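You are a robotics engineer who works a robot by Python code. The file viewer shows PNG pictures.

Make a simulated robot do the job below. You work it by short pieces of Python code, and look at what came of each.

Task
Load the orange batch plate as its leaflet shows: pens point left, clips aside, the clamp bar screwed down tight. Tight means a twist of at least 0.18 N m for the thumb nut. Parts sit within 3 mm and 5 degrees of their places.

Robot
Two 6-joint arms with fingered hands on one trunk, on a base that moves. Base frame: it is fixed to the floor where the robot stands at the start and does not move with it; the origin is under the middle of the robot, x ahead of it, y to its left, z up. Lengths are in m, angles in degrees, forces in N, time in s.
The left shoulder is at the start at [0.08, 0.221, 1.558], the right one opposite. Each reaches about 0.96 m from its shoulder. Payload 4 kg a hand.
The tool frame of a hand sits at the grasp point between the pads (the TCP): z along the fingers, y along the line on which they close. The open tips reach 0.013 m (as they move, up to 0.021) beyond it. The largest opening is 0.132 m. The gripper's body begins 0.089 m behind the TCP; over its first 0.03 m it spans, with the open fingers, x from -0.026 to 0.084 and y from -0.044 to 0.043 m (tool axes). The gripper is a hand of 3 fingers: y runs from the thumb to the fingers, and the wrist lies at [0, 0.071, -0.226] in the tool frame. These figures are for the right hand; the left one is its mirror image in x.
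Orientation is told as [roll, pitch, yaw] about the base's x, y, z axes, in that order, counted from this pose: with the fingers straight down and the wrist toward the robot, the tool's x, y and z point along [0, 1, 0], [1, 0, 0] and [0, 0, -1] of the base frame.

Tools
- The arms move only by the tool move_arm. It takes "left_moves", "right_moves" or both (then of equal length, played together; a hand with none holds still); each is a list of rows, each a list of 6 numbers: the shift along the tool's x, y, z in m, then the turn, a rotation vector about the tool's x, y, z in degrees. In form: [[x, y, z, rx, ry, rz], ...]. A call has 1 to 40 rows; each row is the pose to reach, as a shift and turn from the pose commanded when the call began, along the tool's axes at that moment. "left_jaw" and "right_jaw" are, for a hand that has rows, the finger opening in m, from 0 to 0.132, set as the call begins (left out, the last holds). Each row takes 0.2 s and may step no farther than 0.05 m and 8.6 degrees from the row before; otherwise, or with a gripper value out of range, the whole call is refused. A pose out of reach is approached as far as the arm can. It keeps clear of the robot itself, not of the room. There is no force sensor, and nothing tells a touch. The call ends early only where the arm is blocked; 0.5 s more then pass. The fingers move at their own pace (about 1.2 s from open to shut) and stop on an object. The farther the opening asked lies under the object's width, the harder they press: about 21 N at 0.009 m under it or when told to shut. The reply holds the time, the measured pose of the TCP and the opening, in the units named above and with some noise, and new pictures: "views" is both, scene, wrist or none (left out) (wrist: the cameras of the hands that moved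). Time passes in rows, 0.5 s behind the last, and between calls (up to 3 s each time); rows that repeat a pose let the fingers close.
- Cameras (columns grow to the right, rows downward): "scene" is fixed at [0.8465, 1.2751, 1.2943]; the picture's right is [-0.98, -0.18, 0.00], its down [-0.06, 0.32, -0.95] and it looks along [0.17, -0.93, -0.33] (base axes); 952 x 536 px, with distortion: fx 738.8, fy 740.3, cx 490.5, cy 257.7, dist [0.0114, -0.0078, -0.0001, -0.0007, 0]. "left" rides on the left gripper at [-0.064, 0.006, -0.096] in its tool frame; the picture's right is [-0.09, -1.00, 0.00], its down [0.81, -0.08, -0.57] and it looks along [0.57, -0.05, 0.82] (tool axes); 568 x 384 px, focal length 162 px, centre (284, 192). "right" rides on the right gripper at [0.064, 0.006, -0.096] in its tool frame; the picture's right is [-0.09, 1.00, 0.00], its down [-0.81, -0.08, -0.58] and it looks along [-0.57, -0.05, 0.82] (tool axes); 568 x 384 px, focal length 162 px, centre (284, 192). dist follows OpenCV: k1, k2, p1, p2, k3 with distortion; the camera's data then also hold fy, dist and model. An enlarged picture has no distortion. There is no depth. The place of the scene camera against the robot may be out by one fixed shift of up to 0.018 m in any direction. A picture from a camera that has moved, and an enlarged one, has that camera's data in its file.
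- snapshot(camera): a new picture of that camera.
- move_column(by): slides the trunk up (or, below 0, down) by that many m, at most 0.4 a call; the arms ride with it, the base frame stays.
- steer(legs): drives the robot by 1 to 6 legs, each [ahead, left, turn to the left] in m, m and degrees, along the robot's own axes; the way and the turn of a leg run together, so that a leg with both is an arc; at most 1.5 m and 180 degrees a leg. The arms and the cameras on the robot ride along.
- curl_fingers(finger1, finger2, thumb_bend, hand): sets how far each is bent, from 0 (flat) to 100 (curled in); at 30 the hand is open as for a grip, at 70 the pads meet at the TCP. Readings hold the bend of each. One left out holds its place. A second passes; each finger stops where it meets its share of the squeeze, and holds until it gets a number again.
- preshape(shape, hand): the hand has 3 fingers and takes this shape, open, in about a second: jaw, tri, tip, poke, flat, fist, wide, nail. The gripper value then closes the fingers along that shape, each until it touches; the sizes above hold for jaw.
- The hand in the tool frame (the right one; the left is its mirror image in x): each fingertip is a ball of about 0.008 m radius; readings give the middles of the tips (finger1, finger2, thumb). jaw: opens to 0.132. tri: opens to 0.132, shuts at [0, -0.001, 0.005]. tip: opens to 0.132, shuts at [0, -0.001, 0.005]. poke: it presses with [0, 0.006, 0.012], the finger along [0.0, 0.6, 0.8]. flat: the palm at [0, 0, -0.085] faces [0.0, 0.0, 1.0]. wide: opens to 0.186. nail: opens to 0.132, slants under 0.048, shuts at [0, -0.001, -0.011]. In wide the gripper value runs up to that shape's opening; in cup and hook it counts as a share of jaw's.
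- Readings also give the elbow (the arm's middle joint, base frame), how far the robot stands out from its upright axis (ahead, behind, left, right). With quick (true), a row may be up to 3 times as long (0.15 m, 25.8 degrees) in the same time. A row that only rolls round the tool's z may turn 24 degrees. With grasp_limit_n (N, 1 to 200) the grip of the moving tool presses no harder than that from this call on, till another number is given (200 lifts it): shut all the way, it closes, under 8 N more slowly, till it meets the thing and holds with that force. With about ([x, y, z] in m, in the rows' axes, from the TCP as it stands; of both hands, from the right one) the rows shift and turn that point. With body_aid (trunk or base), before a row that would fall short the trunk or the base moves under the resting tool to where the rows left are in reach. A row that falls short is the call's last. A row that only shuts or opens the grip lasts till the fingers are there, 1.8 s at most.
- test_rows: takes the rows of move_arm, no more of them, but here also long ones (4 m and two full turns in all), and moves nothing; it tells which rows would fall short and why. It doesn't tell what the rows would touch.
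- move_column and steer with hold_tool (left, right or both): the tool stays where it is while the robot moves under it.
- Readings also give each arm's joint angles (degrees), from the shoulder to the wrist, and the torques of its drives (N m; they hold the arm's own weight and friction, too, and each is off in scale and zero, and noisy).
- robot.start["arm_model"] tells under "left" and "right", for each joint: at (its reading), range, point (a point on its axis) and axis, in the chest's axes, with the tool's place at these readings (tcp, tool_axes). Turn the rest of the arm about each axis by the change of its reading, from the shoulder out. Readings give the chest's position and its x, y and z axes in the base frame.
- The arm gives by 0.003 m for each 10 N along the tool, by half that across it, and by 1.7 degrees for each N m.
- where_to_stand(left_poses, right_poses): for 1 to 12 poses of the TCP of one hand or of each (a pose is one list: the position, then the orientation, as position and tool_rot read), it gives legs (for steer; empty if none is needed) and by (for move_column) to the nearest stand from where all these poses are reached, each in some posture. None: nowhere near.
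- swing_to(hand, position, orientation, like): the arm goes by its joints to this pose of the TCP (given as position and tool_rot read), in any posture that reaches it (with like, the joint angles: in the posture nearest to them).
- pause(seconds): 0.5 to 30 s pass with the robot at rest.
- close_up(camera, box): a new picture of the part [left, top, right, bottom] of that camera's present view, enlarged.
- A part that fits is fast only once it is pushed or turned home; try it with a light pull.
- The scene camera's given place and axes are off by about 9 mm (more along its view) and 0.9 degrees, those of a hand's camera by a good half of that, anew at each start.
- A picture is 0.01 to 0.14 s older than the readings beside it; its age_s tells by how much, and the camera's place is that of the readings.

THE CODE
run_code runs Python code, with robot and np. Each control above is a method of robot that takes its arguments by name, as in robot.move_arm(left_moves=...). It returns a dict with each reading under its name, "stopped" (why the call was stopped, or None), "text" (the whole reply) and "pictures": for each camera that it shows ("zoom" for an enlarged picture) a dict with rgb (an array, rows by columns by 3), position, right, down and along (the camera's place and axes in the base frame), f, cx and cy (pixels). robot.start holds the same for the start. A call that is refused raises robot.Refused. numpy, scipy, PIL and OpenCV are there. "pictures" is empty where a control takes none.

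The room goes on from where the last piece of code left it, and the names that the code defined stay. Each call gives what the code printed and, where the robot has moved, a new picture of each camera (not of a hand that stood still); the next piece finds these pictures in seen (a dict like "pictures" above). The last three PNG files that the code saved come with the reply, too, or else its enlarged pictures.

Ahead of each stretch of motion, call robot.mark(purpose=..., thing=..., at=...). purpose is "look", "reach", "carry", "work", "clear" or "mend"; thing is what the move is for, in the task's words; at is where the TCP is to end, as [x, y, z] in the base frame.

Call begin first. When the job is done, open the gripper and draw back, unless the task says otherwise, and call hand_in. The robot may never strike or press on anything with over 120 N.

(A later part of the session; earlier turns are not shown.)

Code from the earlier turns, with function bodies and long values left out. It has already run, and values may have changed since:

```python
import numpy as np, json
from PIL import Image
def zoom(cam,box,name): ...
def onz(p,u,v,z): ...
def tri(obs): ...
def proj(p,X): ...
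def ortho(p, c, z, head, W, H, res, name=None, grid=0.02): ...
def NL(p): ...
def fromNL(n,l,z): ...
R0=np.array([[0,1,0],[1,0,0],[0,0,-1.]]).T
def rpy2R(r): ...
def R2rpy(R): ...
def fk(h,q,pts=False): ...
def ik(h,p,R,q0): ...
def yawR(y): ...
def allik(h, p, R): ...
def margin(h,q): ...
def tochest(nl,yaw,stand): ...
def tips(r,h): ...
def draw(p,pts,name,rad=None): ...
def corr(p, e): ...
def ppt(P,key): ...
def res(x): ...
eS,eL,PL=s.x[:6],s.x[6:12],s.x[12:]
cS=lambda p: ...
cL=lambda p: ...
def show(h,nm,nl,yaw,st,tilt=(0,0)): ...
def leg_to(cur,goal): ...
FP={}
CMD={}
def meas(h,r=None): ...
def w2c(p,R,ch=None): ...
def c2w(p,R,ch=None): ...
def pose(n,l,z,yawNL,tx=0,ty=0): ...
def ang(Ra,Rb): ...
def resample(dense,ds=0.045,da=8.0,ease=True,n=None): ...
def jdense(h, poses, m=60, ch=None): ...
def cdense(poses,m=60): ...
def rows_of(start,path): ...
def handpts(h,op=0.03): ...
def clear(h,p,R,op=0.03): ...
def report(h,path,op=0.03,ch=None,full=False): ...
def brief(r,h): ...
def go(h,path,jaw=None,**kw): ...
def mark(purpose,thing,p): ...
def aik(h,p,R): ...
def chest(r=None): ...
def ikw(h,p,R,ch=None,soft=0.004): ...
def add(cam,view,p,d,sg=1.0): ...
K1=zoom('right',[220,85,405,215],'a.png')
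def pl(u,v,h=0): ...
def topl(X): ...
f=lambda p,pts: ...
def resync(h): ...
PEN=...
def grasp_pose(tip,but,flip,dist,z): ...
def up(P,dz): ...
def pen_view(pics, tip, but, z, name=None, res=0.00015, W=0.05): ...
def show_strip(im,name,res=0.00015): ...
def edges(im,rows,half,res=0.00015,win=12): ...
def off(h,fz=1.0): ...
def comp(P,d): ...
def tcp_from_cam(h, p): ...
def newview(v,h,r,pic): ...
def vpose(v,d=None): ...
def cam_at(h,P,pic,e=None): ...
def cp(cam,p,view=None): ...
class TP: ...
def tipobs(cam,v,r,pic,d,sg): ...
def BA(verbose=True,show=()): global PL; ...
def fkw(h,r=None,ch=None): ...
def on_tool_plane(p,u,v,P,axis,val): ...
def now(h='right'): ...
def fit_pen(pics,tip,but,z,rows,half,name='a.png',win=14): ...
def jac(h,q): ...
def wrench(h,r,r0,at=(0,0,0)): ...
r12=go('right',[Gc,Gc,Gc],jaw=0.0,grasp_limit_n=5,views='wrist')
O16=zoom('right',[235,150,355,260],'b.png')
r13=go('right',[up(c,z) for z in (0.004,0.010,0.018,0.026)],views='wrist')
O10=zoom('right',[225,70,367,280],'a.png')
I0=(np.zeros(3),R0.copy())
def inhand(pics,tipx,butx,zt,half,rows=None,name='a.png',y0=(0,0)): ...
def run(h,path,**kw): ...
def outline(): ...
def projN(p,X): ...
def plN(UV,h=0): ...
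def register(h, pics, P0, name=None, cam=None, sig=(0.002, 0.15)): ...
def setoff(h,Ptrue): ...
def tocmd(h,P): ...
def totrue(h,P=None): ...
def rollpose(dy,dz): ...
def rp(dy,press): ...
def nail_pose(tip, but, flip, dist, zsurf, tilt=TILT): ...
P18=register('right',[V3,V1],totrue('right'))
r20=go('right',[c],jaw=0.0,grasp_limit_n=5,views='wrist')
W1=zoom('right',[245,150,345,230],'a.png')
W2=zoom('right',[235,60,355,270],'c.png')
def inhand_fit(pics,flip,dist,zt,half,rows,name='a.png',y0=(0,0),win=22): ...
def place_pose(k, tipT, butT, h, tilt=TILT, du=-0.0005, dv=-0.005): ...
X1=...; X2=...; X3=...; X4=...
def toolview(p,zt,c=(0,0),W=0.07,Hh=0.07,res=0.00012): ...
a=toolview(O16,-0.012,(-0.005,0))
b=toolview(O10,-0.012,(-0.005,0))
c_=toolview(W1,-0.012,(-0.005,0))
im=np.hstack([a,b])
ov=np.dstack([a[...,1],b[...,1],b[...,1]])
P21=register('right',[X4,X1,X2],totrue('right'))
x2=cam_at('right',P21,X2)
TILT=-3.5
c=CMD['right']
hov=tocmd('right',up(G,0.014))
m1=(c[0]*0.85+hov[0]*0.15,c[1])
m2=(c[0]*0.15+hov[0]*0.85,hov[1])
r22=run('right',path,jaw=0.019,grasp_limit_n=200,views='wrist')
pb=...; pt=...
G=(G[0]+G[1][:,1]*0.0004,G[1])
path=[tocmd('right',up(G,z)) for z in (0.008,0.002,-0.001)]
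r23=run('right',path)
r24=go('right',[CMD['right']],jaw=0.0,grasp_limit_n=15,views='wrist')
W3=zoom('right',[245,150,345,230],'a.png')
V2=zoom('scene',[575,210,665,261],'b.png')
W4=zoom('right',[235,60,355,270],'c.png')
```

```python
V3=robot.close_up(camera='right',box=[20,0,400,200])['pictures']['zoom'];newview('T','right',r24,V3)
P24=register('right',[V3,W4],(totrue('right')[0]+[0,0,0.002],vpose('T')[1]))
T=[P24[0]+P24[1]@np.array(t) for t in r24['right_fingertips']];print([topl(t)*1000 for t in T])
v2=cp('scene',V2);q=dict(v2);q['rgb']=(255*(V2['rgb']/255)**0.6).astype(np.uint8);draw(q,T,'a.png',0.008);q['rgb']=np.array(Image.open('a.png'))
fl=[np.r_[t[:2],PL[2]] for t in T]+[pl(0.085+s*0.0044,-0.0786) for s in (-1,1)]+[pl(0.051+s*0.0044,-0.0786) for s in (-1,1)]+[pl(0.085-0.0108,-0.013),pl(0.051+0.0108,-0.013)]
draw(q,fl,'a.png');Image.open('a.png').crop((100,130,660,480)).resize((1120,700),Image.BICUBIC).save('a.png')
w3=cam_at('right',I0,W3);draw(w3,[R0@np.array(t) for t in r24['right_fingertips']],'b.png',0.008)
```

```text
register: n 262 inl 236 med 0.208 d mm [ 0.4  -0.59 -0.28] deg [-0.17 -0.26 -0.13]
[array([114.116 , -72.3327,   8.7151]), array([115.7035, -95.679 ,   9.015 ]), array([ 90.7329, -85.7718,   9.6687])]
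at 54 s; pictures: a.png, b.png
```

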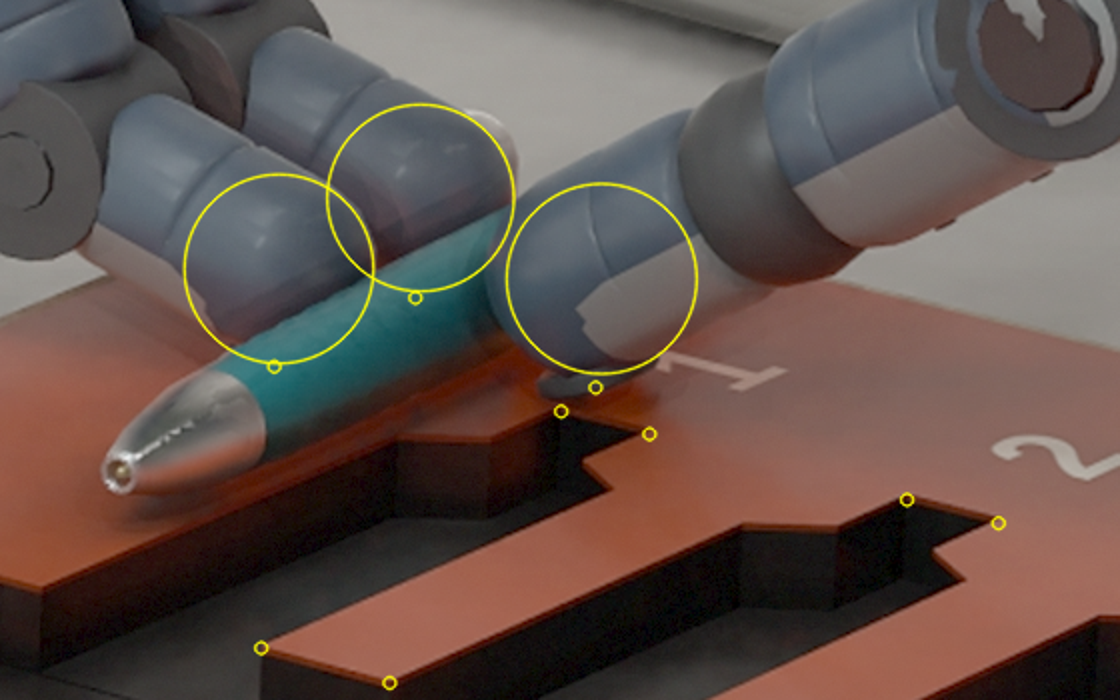

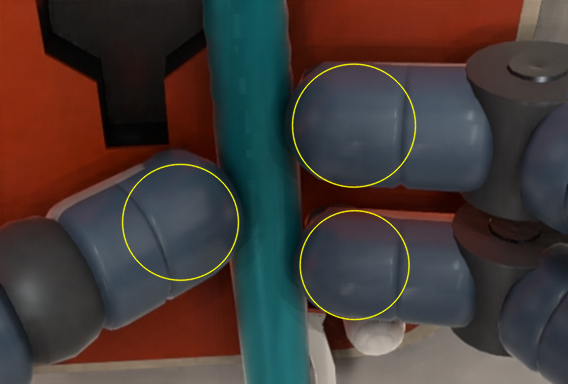

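```python
c=CMD['right'];mark('carry','teal pen',pl(0.085,0.008,0.0))
r25=go('right',[up(c,0.004),up(c,0.011),up(c,0.014)],views='wrist');print(r25['right_fingertips'],r25['right_bend'])
W5=zoom('right',[245,150,345,230],'a.png');V2=zoom('scene',[575,205,665,256],'b.png');W6=zoom('right',[235,60,355,270],'c.png')
Image.fromarray(np.hstack([toolview(W3,-0.012,(-0.005,0)),toolview(W5,-0.012,(-0.005,0))])).save('a.png')
```

```text
t 55.5 stopped None right [0.6925 0.5389 0.8927] rot [0.0, -3.1, -27.8] w 0.0 q [-42.1, 18.5, 0.0, 62.2, 20.7, -111.4, 35.5] trunk 0.029
   err tool [-0.4 -2.3 -0.4] [ 0.05  0.   -0.03]
[[0.0116, 0.0055, -0.0115], [-0.0118, 0.0053, -0.0108], [0.0004, -0.0072, -0.0118]] [76.0, 76.0, 60.0]
at 55 s; pictures: scene, right, b.png, c.png, a.png
```

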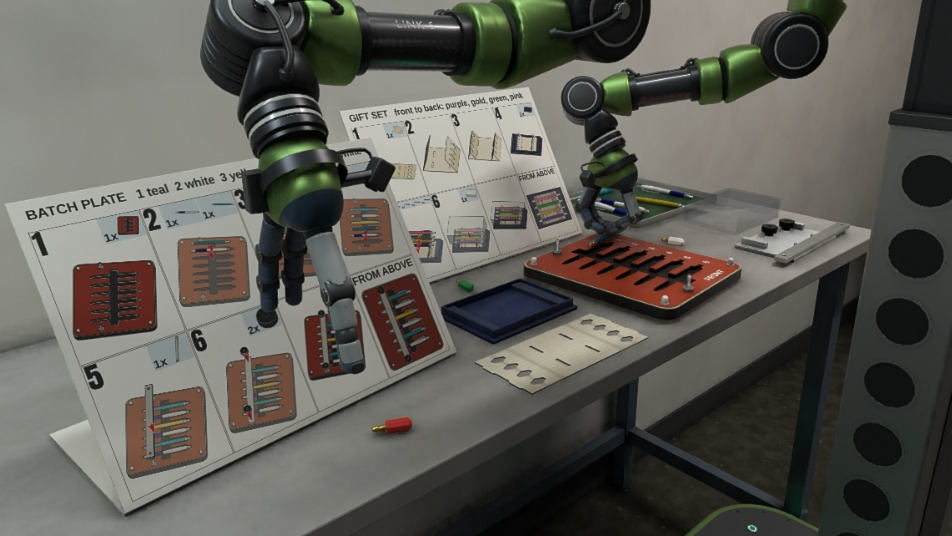

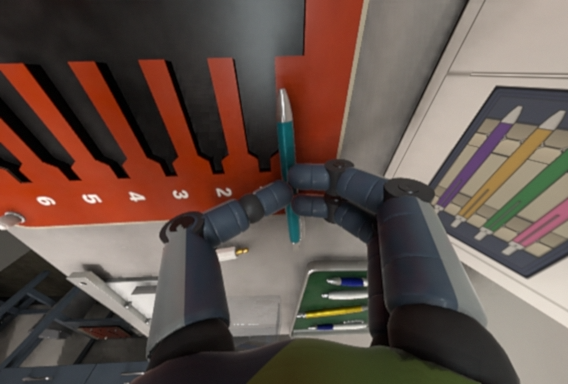

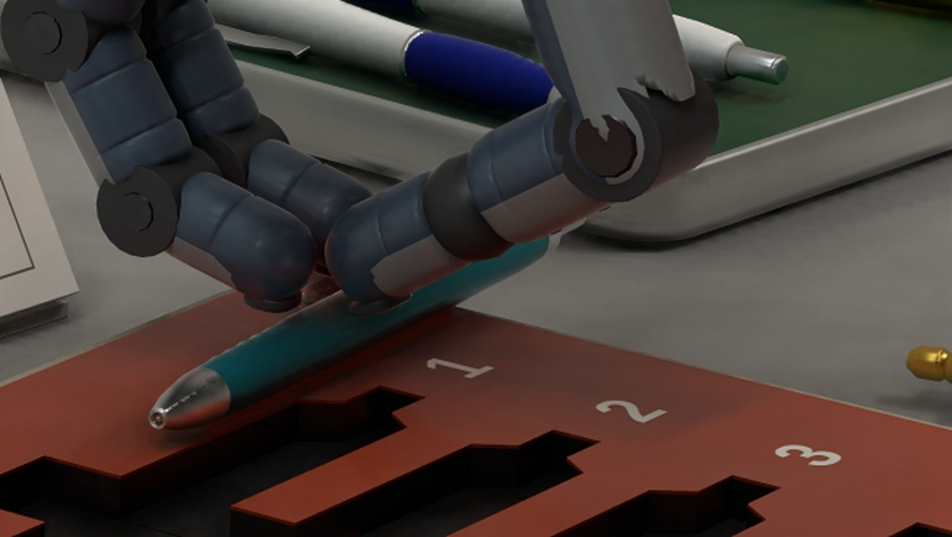

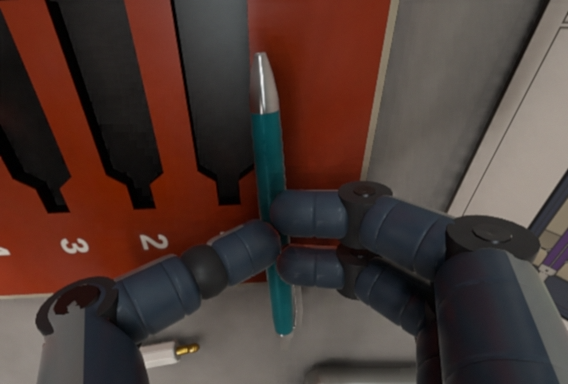

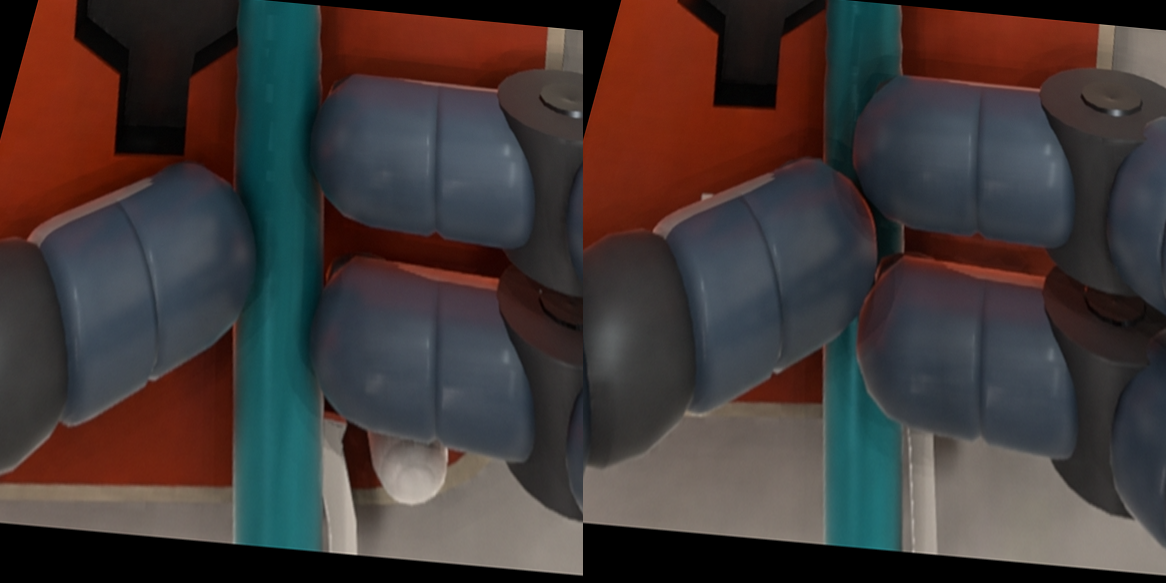

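```python
def teal_len(p,zt=-0.009):
    c=cam_at('right',I0,p);im,bk=ortho(c,(R0@np.array([-0.012,-0.002,0]))[:2],-zt,90,0.03,0.16,0.0001)
    f=im.astype(float);m=((f[...,1]+f[...,2])/2-f[...,0]>28)&(f[...,2]>0.8*f[...,1])&(f[...,1]>0.85*f[...,2])
    rows=np.where(m.sum(1)>25)[0];a,b=rows[0],rows[-1]
    return round((R0.T@bk(150,a))[0]*1000,1),round((R0.T@bk(150,b))[0]*1000,1),round((b-a)*0.1,1)
for n,p in [('att3 floor',r12['pictures']['right']),('att3 lifted',r13['pictures']['right']),('att3 lifted zoom',O10),('att4',W2),('att4 full',r20['pictures']['right']),('att5',W4),('att5 full',r24['pictures']['right'])]: print(n,teal_len(p))
T1=zoom('scene',[600,190,680,235],'a.png');T2=zoom('scene',[660,180,740,225],'b.png')
```

```text
att3 floor (np.float64(43.0), np.float64(-70.6), np.float64(113.6))
att3 lifted (np.float64(43.2), np.float64(-68.3), np.float64(111.5))
att3 lifted zoom (np.float64(42.9), np.float64(-68.7), np.float64(111.6))
att4 (np.float64(41.1), np.float64(-71.8), np.float64(112.9))
att4 full (np.float64(41.1), np.float64(-71.0), np.float64(112.1))
att5 (np.float64(41.1), np.float64(-71.6), np.float64(112.7))
att5 full (np.float64(40.9), np.float64(-70.6), np.float64(111.5))
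at 55 s; pictures: a.png, b.png
```

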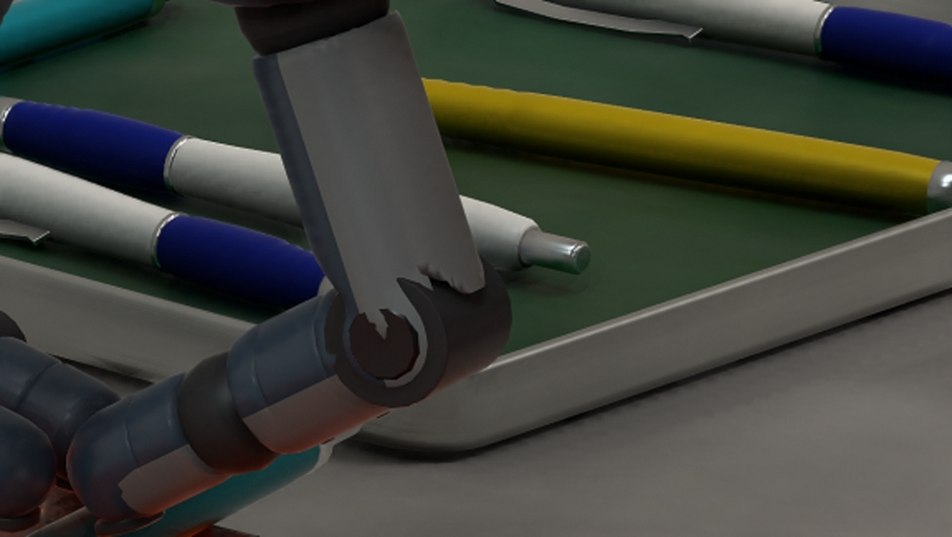

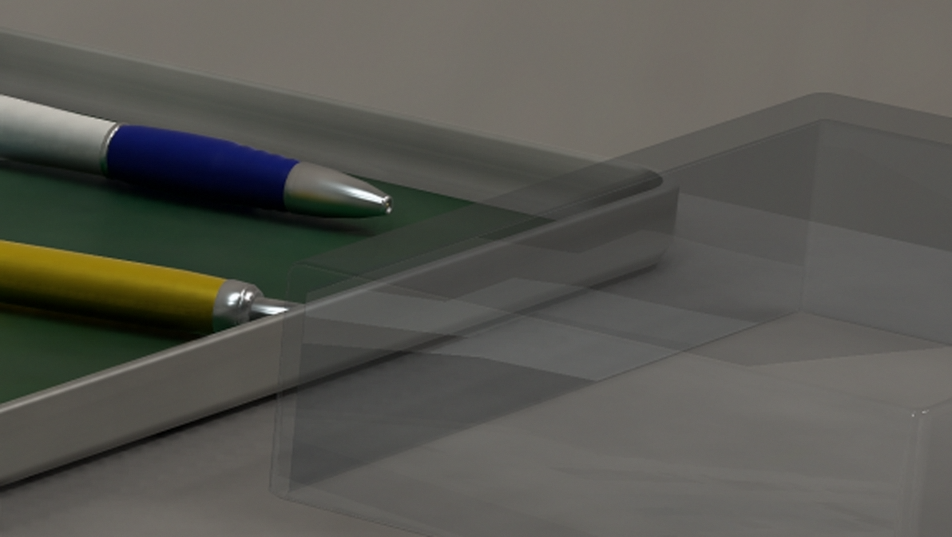

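```python
V3=robot.close_up(camera='right',box=[40,0,400,200])['pictures']['zoom'];newview('T','right',r25,V3)
P25=register('right',[V3,W6],(totrue('right')[0],vpose('T')[1]));setoff('right',P25)
w6=cam_at('right',P25,W6);print(topl(onz(w6,261,53,PL[2]+0.0056)),topl(onz(w6,286,328,PL[2]+0.0056)))
pt,pb,bk=fit_pen([w6],pt,pb,PL[2]+0.0056,[220,260,300,340,380,400,840,880],0.0054,'b.png');print(topl(pt),topl(pb))
TILT=0.0
G=nail_pose(pt,pb,False,0.058,PL[2],TILT);G=(G[0]+G[1][:,1]*0.0005,G[1]);print(ikw('right',*tocmd('right',up(G,0.012))))
```

```text
register: n 275 inl 249 med 0.231 d mm [ 0.14 -0.81 -0.82] deg [-0.37 -0.2  -0.1 ]
[ 0.0991 -0.0269  0.0056] [ 0.1088 -0.1513  0.0056]
[[220.0, 0.4, 10.2], [260.0, 0.4, 10.5], [300.0, 0.1, 10.8], [340.0, 0.3, 11.0], [380.0, -0.7, 9.9], [400.0, -0.4, 10.5], [840.0, 0.2, 11.7], [880.0, 0.1, 10.8]]
[ 0.0982 -0.0272  0.0056] [ 0.1093 -0.1687  0.0056]
[ -40.8107   21.0597    0.       57.3671   21.9314 -112.5039   33.7002]
at 55 s; pictures: b.png
```

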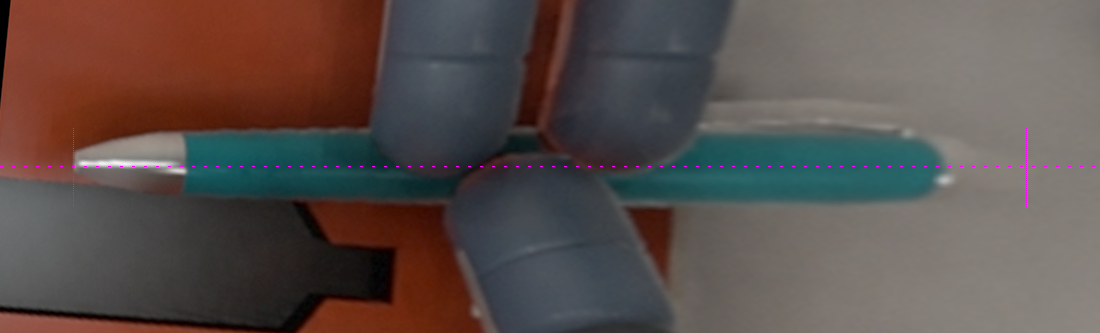

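```python
pt,pb=pl(0.0988,-0.027,0.0056),pl(0.1093,-0.1687,0.0056)
G=nail_pose(pt,pb,False,0.058,PL[2],TILT);G=(G[0]+G[1][:,1]*0.0005,G[1])
mark('mend','teal pen',G[0])
path=[tocmd('right',up(G,z)) for z in (0.013,0.012,0.006,0.001,-0.0018)]
r26=run('right',path,jaw=0.019,grasp_limit_n=200);print(r26['right_fingertips'],wrench('right',r26,r25)[0])
r27=go('right',[CMD['right']],jaw=0.0,grasp_limit_n=5,views='wrist');print(r27['right_fingertips'],r27['right_bend'],wrench('right',r27,r25)[0])
W7=zoom('right',[245,150,345,230],'a.png');V2=zoom('scene',[575,210,665,261],'b.png');W8=zoom('right',[235,60,355,270],'c.png')
Image.fromarray(np.hstack([toolview(O16,-0.012,(-0.005,0)),toolview(W7,-0.012,(-0.005,0))])).save('a.png');print(teal_len(W8),teal_len(r27['pictures']['right']))
```

```text
t 56.9 stopped None right [0.6928 0.5398 0.8817] rot [0.3, 0.1, -27.7] w 0.0188 q [-41.3, 21.6, 0.0, 55.0, 21.8, -110.4, 33.6] trunk 0.029
   err tool [ 0.6 -1.6 -3.3] [-0.13  0.04 -0.07]
[[0.0121, 0.0171, -0.0103], [-0.0121, 0.0171, -0.0112], [-0.0003, -0.0186, -0.0117]] [-0.9 -1.9 -4.9]
t 58.1 stopped None right [0.6926 0.5385 0.8796] rot [0.3, 0.1, -27.7] w 0.0092 q [-41.3, 21.6, 0.0, 54.8, 21.8, -110.2, 33.5] trunk 0.029
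   err tool [-0.6 -2.  -1.2] [-0.13  0.04 -0.07]
[[0.0116, 0.0105, -0.0107], [-0.0112, 0.011, -0.0106], [-0.0007, -0.0128, -0.0135]] [74.0, 73.0, 53.0] [-0.  -1.6 -2.9]
(np.float64(40.5), np.float64(-73.6), np.float64(114.1)) (np.float64(40.5), np.float64(-72.6), np.float64(113.1))
at 58 s; pictures: scene, right, b.png, c.png, a.png
```

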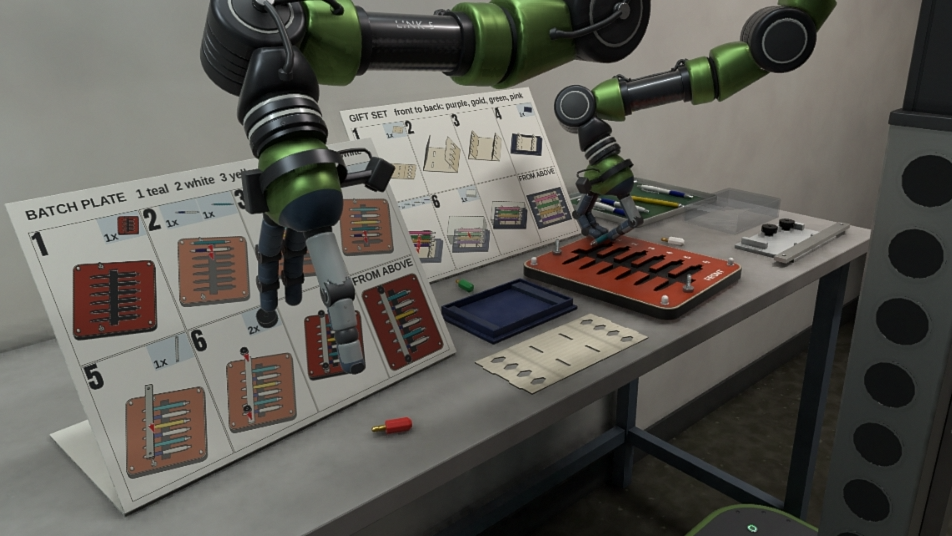

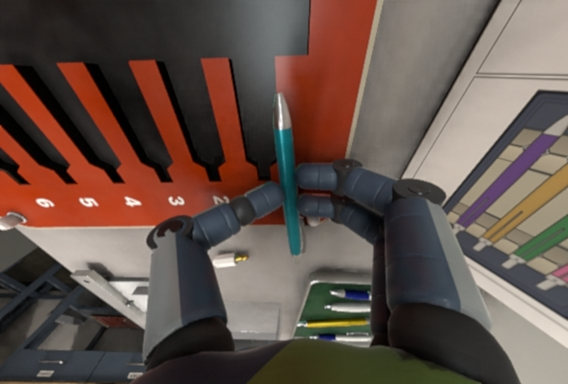

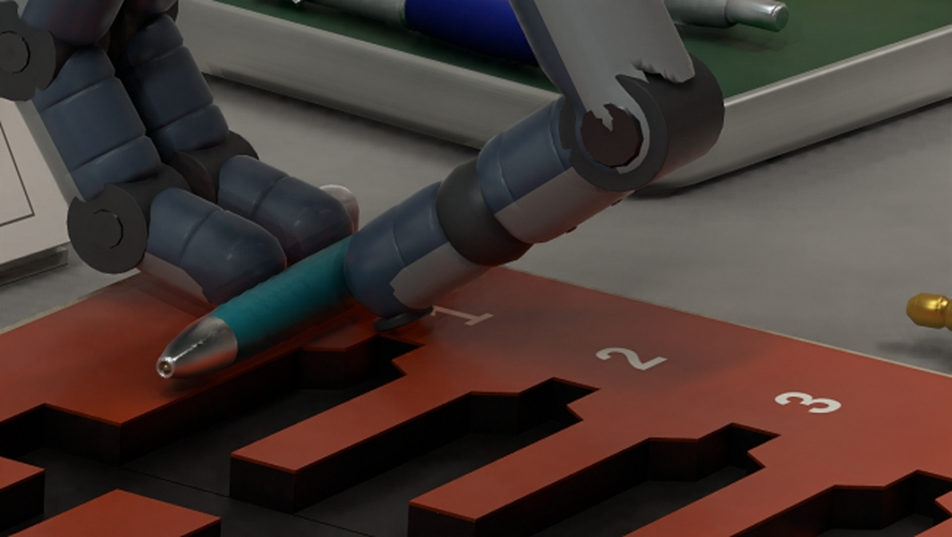

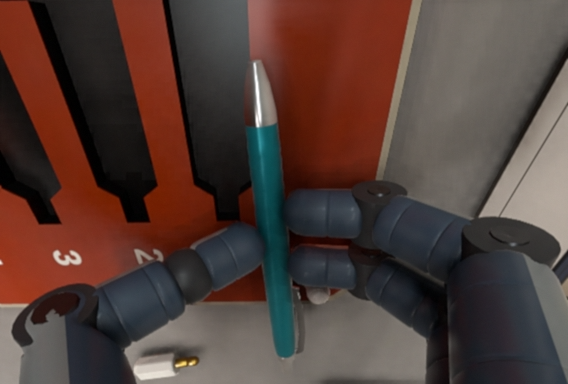

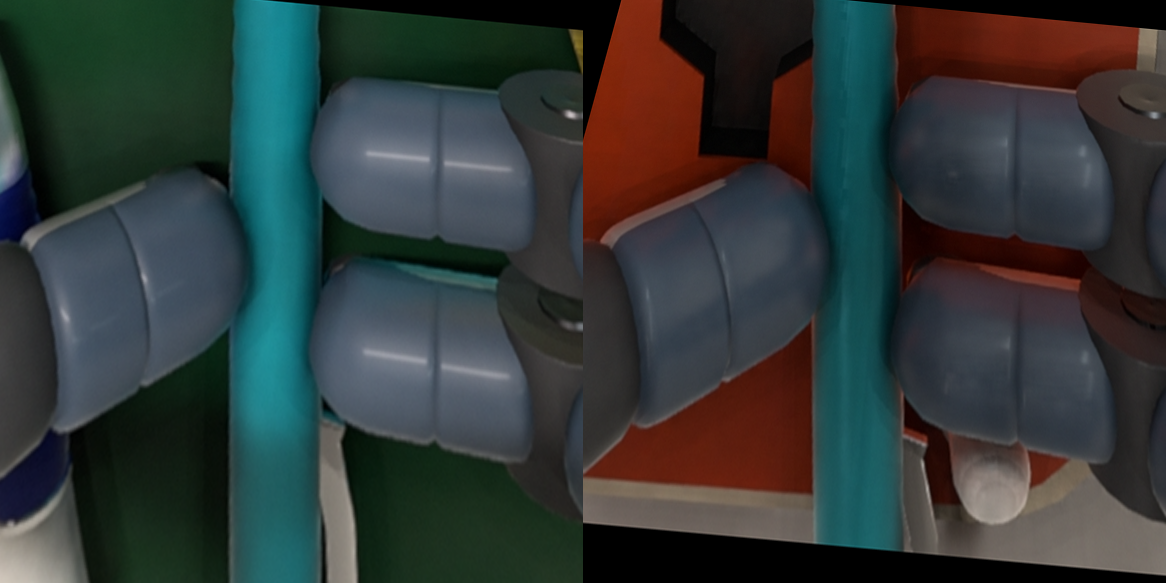

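```python
V3=robot.close_up(camera='right',box=[20,0,400,200])['pictures']['zoom'];newview('T','right',r27,V3)
P27=register('right',[V3,W8],(totrue('right')[0]+[0,0,0.002],vpose('T')[1]));print('true z',P27[0][2],'cmd-true z',totrue('right')[0][2])
tipT,butT,bkh=inhand_fit([W8],False,0.057,-0.0085,0.0054,[220,260,300,330,760,800,840,880],'a.png',y0=(-0.003,-0.001));print(tipT,butT)
print([topl(P27[0]+P27[1]@x)*1000 for x in (tipT,butT)])
```

```text
register: n 255 inl 221 med 0.216 d mm [ 0.64  0.79 -0.17] deg [-0.17 -0.35 -0.07]
true z 0.8791419384202889 cmd-true z 0.8773139389007648
[[220.0, 0.1, 10.2], [260.0, 0.0, 10.6], [300.0, -0.1, 10.5], [330.0, -0.1, 10.5], [760.0, 0.4, 12.1], [800.0, -0.4, 10.2], [840.0, -0.2, 10.5], [880.0, 0.4, 11.7]]
[ 0.0569 -0.003  -0.0085] [-0.0849 -0.0013 -0.0085]
[array([ 96.9229, -27.2409,   5.3068]), array([ 109.1575, -168.6107,    4.5874])]
at 58 s; pictures: a.png
```

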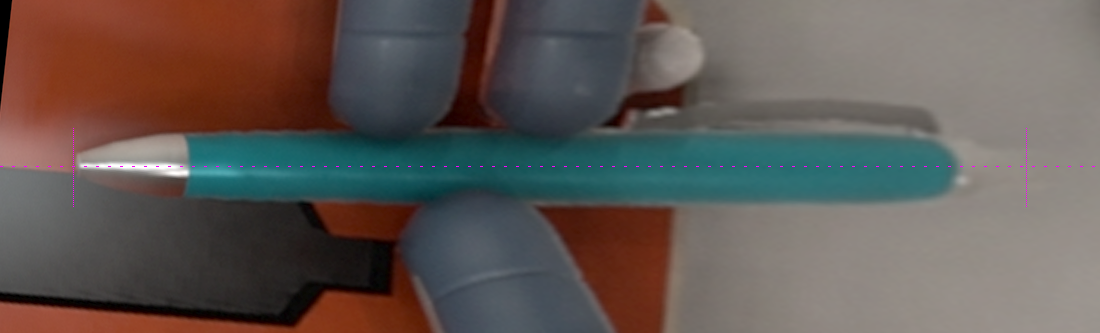

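```python
tipT,butT=np.array([0.0566,-0.003,-0.009]),np.array([-0.0854,-0.0013,-0.009])
A=place_pose(1,tipT,butT,0.0056+0.002,tilt=0,du=0.0155,dv=-0.008);Ac=tocmd('right',A);Ac=(Ac[0]+[0.0015,0,0.0005],Ac[1])
c=CMD['right'];s0=up(c,0.0042);print(NL(s0[0]),NL(Ac[0]))
path=[s0]+resample(cdense([s0,Ac]),ds=0.022);report('right',path)
mark('carry','teal pen',pl(0.086,0.009,0.0))
r28=run('right',path,views='wrist')
if r28:
    print(r28['right_fingertips'],r28['right_bend'])
    X1=zoom('right',[225,60,345,165],'a.png');X2=zoom('right',[245,195,355,280],'b.png');X3=zoom('scene',[540,205,660,273],'c.png');X4=robot.close_up(camera='right',box=[0,30,380,280])['pictures']['zoom'];X5=robot.close_up(camera='right',box=[235,60,355,270])['pictures']['zoom'];print(teal_len(X5))
```

```text
[0.6945 0.5394 0.8826] [0.6873 0.6311 0.8828]
right 7 rows, joint margin 4.5 {'wall': 0.156, 'leaf2': 0.062, 'leaf1': 0.274, 'box': 0.231, 'nuts': 0.157, 'studs': 0.007}
t 60.2 stopped None right [0.6849 0.6314 0.8833] rot [0.2, 0.1, -32.7] w 0.0071 q [-48.4, 35.9, 0.0, 31.4, 27.3, -97.2, 40.5] trunk 0.029
   err tool [ 0.5 -2.4 -0.5] [-0.15 -0.04  0.01]
[[0.012, 0.0087, -0.0111], [-0.0129, 0.0094, -0.0125], [0.0002, -0.0124, -0.0128]] [74.0, 74.0, 55.0]
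(np.float64(40.6), np.float64(-69.5), np.float64(110.1))
at 60 s; pictures: scene, right, a.png, b.png, c.png
```

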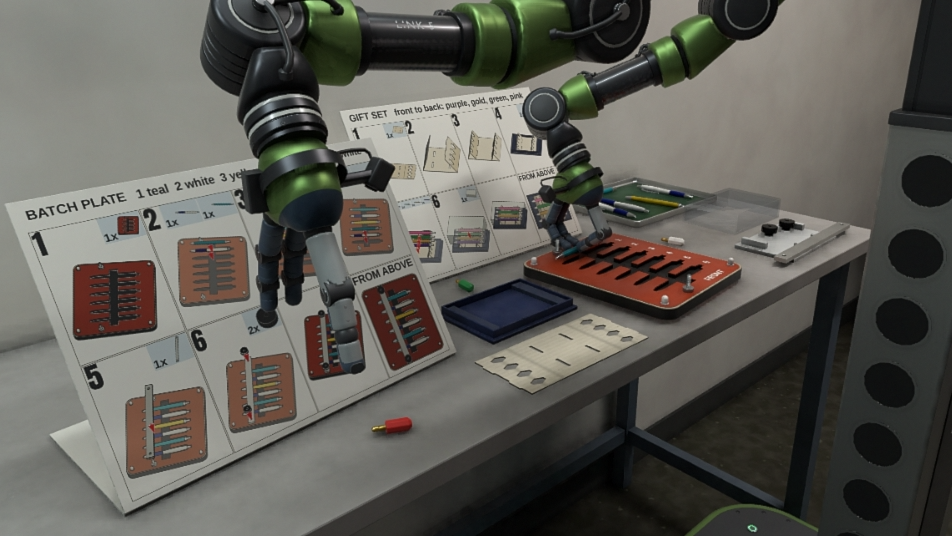

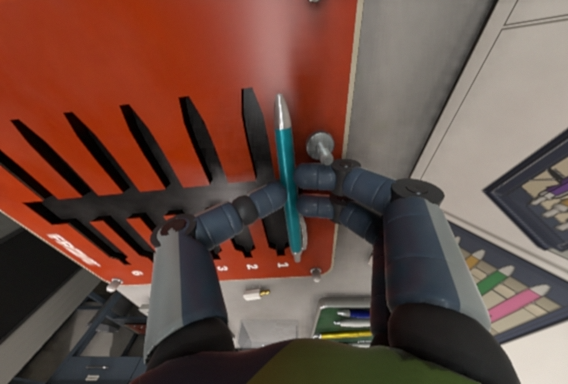

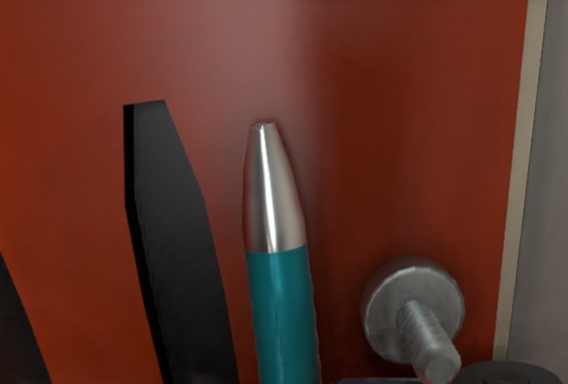

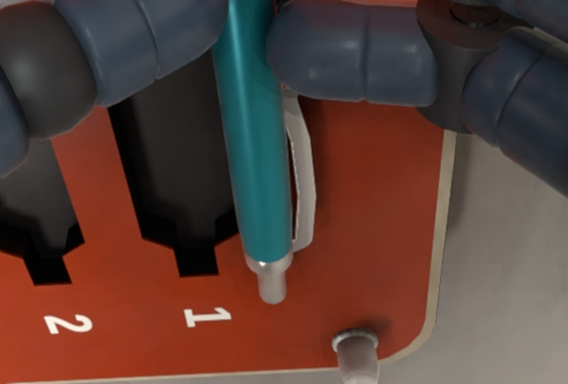

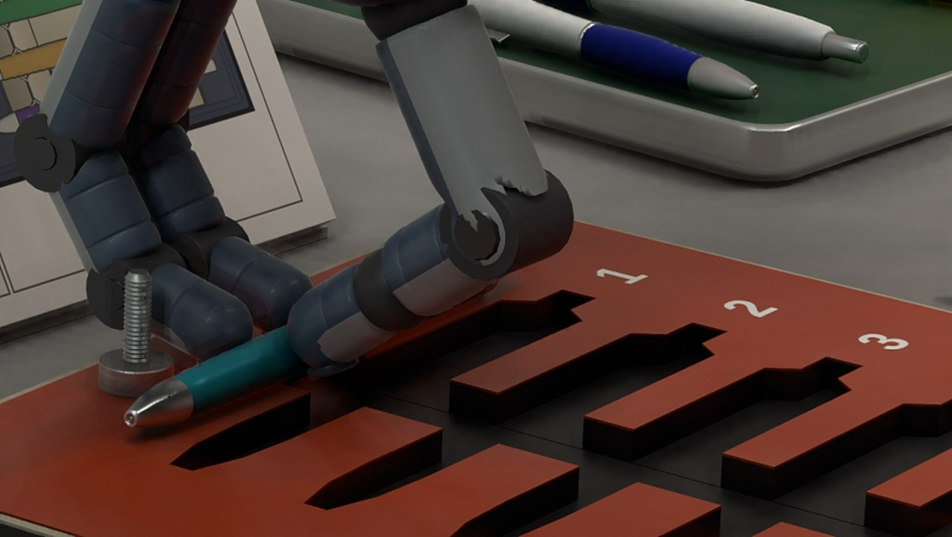

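```python
newview('T','right',r28,X4);P28=register('right',[X4,X1,X2],(totrue('right')[0]+[-0.0015,0,-0.001],vpose('T')[1]));setoff('right',P28)
x1,x2,x3=cam_at('right',P28,X1),cam_at('right',P28,X2),cp('scene',X3)
tp=tri([(x1,262,124),(x3,130,419)])[0];print('tip',topl(tp)*1000,'tip@5.6',topl(onz(x1,262,124,PL[2]+0.0056))*1000,'but@5.6',topl(onz(x2,272,295,PL[2]+0.0056))*1000)
print([topl(P28[0]+P28[1]@np.array(t))*1000 for t in r28['right_fingertips']],topl(P28[0])*1000)
print('stud top',topl(onz(x1,439,371,PL[2]+0.026))*1000,'knuckle side',topl(P28[0]+P28[1]@np.array([0.0225,0.029,-0.021]))*1000)
```

```text
register: n 189 inl 175 med 0.116 d mm [1.31 1.04 0.44] deg [-0.05  0.37 -0.14]
tip [101.1282  64.3427   5.6214] tip@5.6 [101.3045  64.4845   5.6   ] but@5.6 [101.1471 -77.7745   5.6   ]
[array([112.245 ,  19.8231,   9.5675]), array([112.5942,  -5.0844,  10.9645]), array([90.9898,  8.3308, 11.4343])] [103.2847   7.9509  -1.4627]
stud top [121.6765  35.9033  26.    ] knuckle side [132.7724  30.0271  19.3068]
at 60 s; pictures: none, as the robot has not moved
```

```python
def dpl(du,dv,dh=0): return pl(du,dv,dh)-pl(0,0,0)
c=CMD['right'];path=[(c[0]+dpl(-0.003,0.0015,-0.0012),c[1]),(c[0]+dpl(-0.0166,0.0015,-0.0012),c[1])]
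r29=run('right',path,views='wrist');print(r29['right_fingertips'],r29['right_bend'])
X1=zoom('right',[225,60,345,165],'a.png');X2=zoom('right',[245,195,355,280],'b.png');X3=zoom('scene',[540,205,660,273],'c.png')
```

```text
t 61.3 stopped None right [0.6681 0.6306 0.8809] rot [0.2, 0.1, -32.7] w 0.0044 q [-49.8, 32.3, 0.0, 37.6, 28.1, -98.9, 42.9] trunk 0.029
   err tool [-0.5 -2.6  0.7] [-0.15 -0.04  0.01]
[[0.0119, 0.009, -0.0119], [-0.0124, 0.0073, -0.0117], [0.0006, -0.0103, -0.0141]] [75.0, 75.0, 56.0]
at 62 s; pictures: scene, right, a.png, b.png, c.png
```

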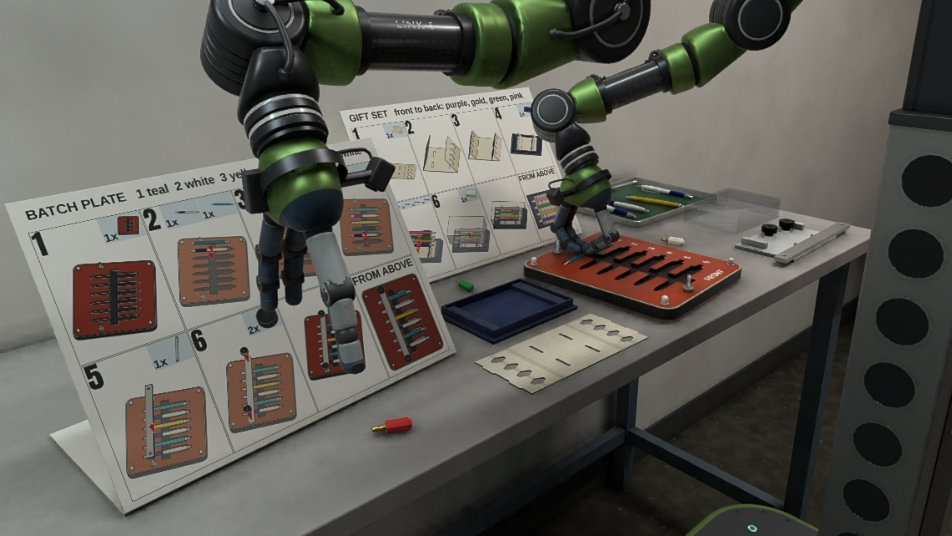

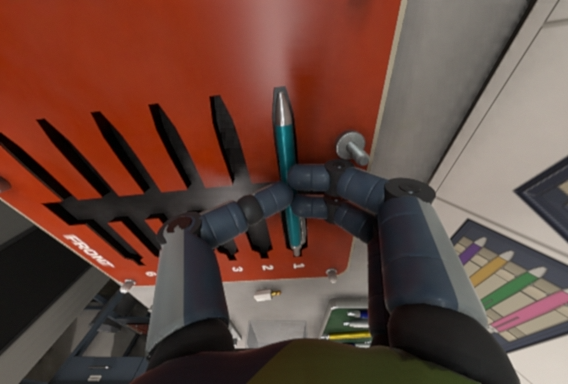

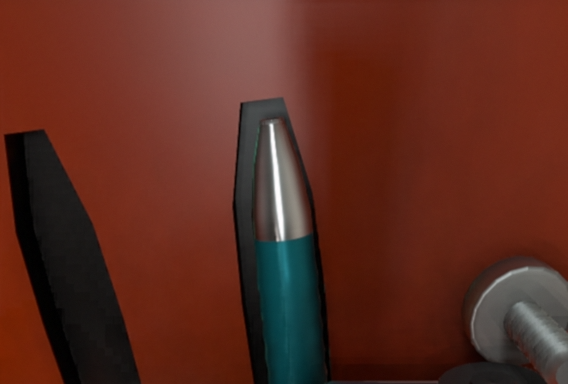

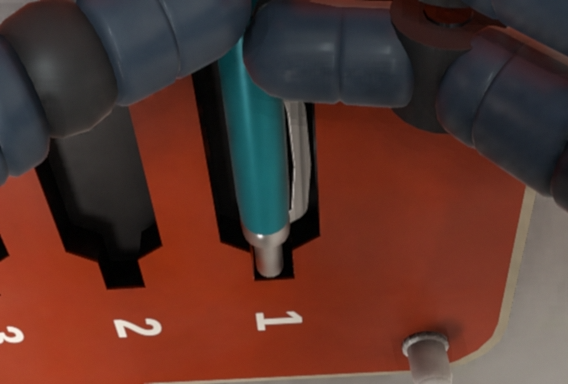

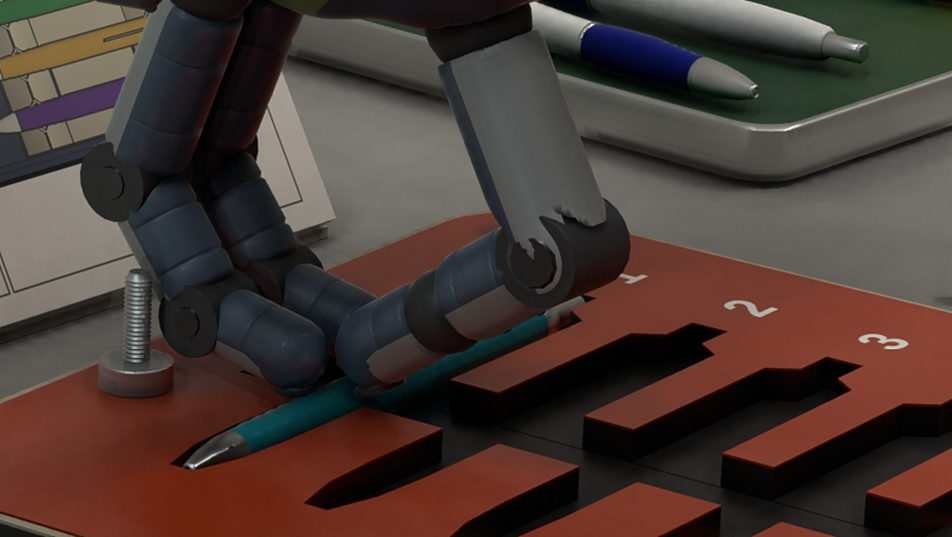

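```python
OFFT=(fromNL(-0.0005,0.001,0.0016),np.eye(3));ZM=0.8645
PEN['whiteB']=(FP['wBtip'].copy(),FP['wBbut'].copy())
G=nail_pose(*PEN['whiteB'],False,0.060,ZM,0.0);hov=(G[0]-OFFT[0]+[0,0,0.030],G[1]);print(NL(hov[0]),R2rpy(hov[1])+[0,0,36.5])
c=CMD['right']
vias=[c,up(c,0.022),pose(0.69,0.53,0.93,-22),pose(0.79,0.35,0.93,-72),hov]
path=resample(jdense('right',vias),ds=0.045,da=8);report('right',path,0.02,full=True)
print(robot.test_rows(right_moves=rows_of(c,path))['text'])
```

```text
[0.8473 0.3068 0.8894] [  0.       0.     -88.6759]
[0.671 0.631 0.903] [0. 0. 4.] [ -49.   30.    0.   44.   29. -104.   45.]
[0.674 0.611 0.919] [ 1. -1. -3.] [ -47.   23.    0.   59.   31. -106.   52.]
[0.679 0.579 0.926] [  1.  -1. -11.] [ -44.   18.    0.   68.   33. -108.   58.]
[0.685 0.546 0.929] [  1.  -0. -18.] [ -39.   14.    0.   74.   35. -108.   62.]
[0.696 0.517 0.93 ] [ -1.   0. -25.] [ -35.   12.    0.   77.   36. -108.   66.]
[0.709 0.489 0.931] [ -2.   0. -33.] [ -31.   11.    0.   79.   37. -107.   70.]
[0.723 0.461 0.931] [ -2.   0. -40.] [ -26.   10.    0.   80.   38. -106.   73.]
[0.738 0.434 0.931] [ -2.   0. -48.] [ -22.    9.    0.   81.   38. -105.   76.]
[0.753 0.408 0.931] [ -2.   0. -55.] [ -18.    8.    0.   82.   39. -103.   78.]
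[0.768 0.382 0.93 ] [ -2.   0. -63.] [ -13.    8.    0.   83.   39. -101.   80.]
[0.785 0.356 0.93 ] [ -0.   0. -70.] [ -9.   7.   0.  83.  40. -98.  82.]
[0.807 0.335 0.922] [  1.   0. -77.] [ -5.   8.   0.  80.  40. -93.  83.]
[0.834 0.316 0.901] [  0.   0. -85.] [ -3.  12.   0.  72.  40. -87.  84.]
[0.847 0.307 0.889] [  0.   0. -89.] [ -2.  14.   0.  67.  41. -83.  84.]
right 14 rows, joint margin 7.0 {'wall': 0.043, 'leaf2': 0.058, 'leaf1': 0.271, 'box': 0.096, 'nuts': 0.16, 'studs': 0.01}
every row is in reach
right fingertips at the last pose, as now bent (base frame): [[0.87, -0.267, 0.902], [0.849, -0.254, 0.902], [0.867, -0.25, 0.904]]
at 62 s; pictures: scene
```

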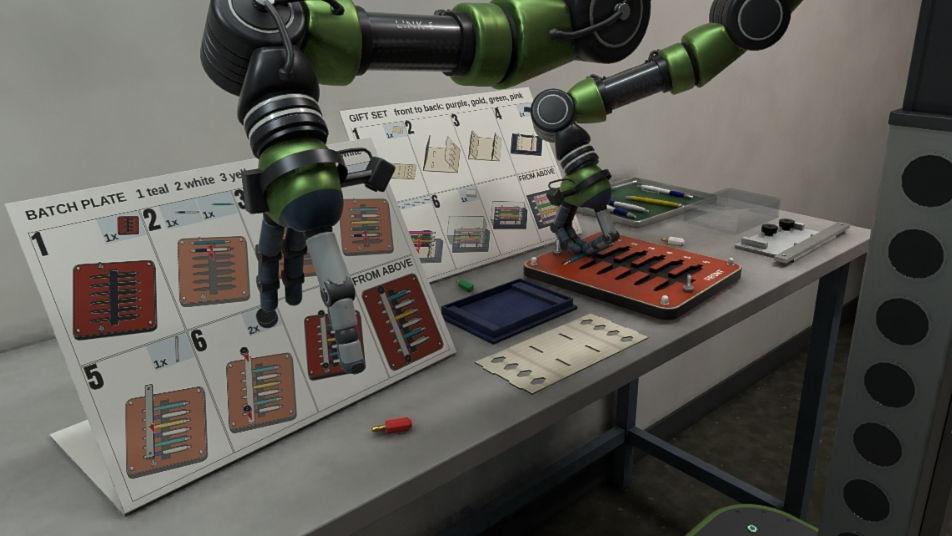

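```python
mark('reach','white pen',G[0])
r30=run('right',path,jaw=0.0195,grasp_limit_n=200,views='wrist');print(r30['right_fingertips'])
Y1=zoom('right',[235,60,355,270],'a.png');Y2=zoom('right',[190,205,420,290],'b.png');Y3=zoom('scene',[560,165,720,255],'c.png');Y4=robot.close_up(camera='right',box=[120,20,460,290])['pictures']['zoom']
```

```text
t 65.4 stopped None right [0.846  0.3063 0.8902] rot [0.1, 0.0, -125.2] w 0.0194 q [-1.8, 13.6, 0.0, 68.1, 40.5, -83.2, 84.7] trunk 0.029
   err tool [-1.3  0.5 -0.8] [-0.    0.1   0.02]
[[0.0126, 0.0177, -0.0109], [-0.0109, 0.0181, -0.011], [-0.0002, -0.0189, -0.0124]]
at 65 s; pictures: scene, right, a.png, b.png, c.png
```

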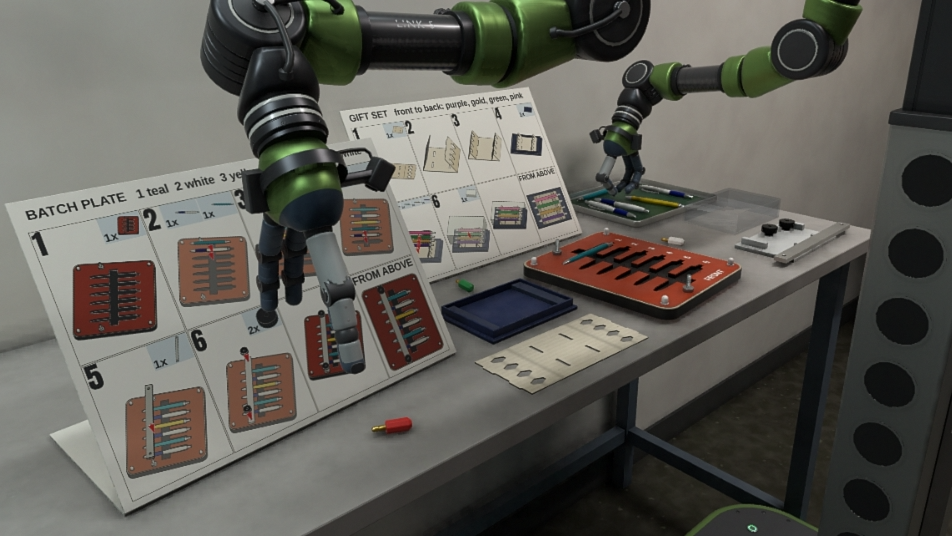

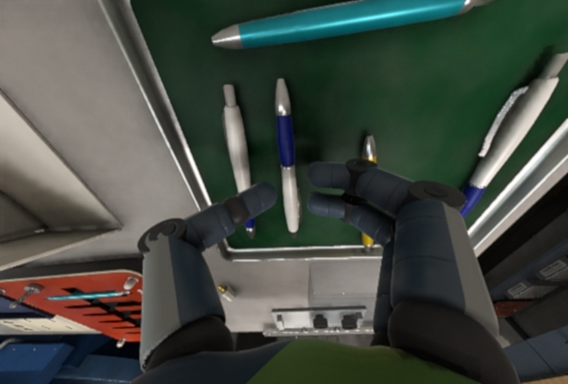

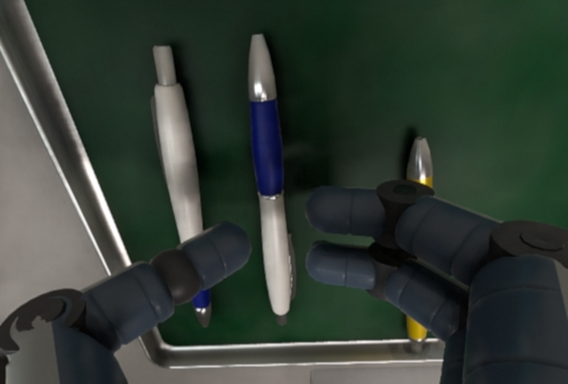

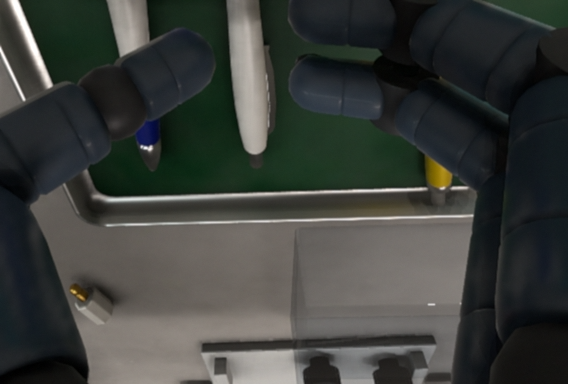

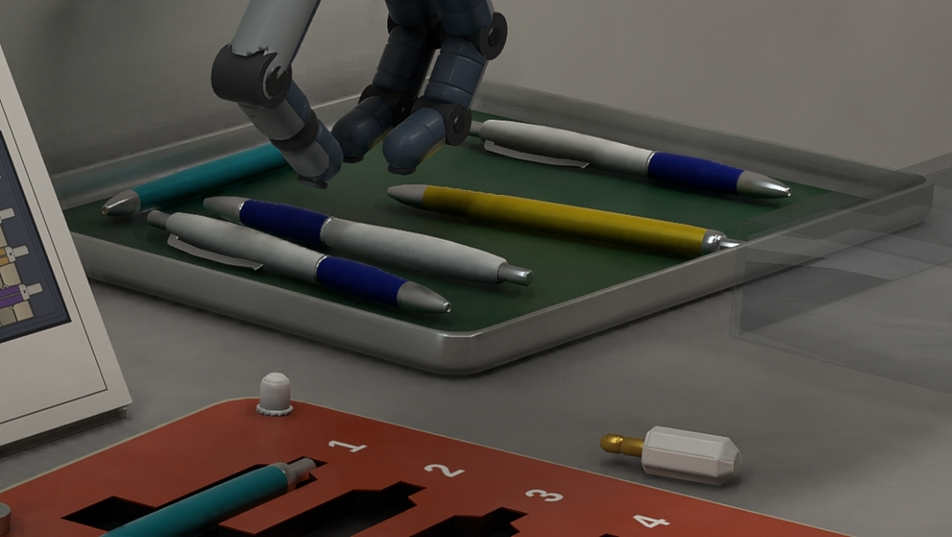

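```python
Y5=zoom('right',[195,10,345,130],'a.png');Y6=zoom('right',[215,195,335,276],'b.png')
newview('R9','right',r30,Y1)
for k in (Y5,Y6): print({n:np.round(proj(cp('right',k,'R9'),FP[n])) for n in ('wBtip','wAbut','tFtip','wAtip','wBbut')})
Image.fromarray(K1['rgb']).crop((0,0,568,110)).resize((1136,220),Image.BICUBIC).save('c.png')
```

```text
{'wBtip': array([325., 228.]), 'wAbut': array([163., 249.]), 'tFtip': array([120., 113.]), 'wAtip': array([233., 730.]), 'wBbut': array([367., 725.])}
{'wBtip': array([ 321., -539.]), 'wAbut': array([  82., -507.]), 'tFtip': array([  18., -708.]), 'wAtip': array([184., 204.]), 'wBbut': array([383., 197.])}
at 65 s; pictures: a.png, b.png, c.png
```

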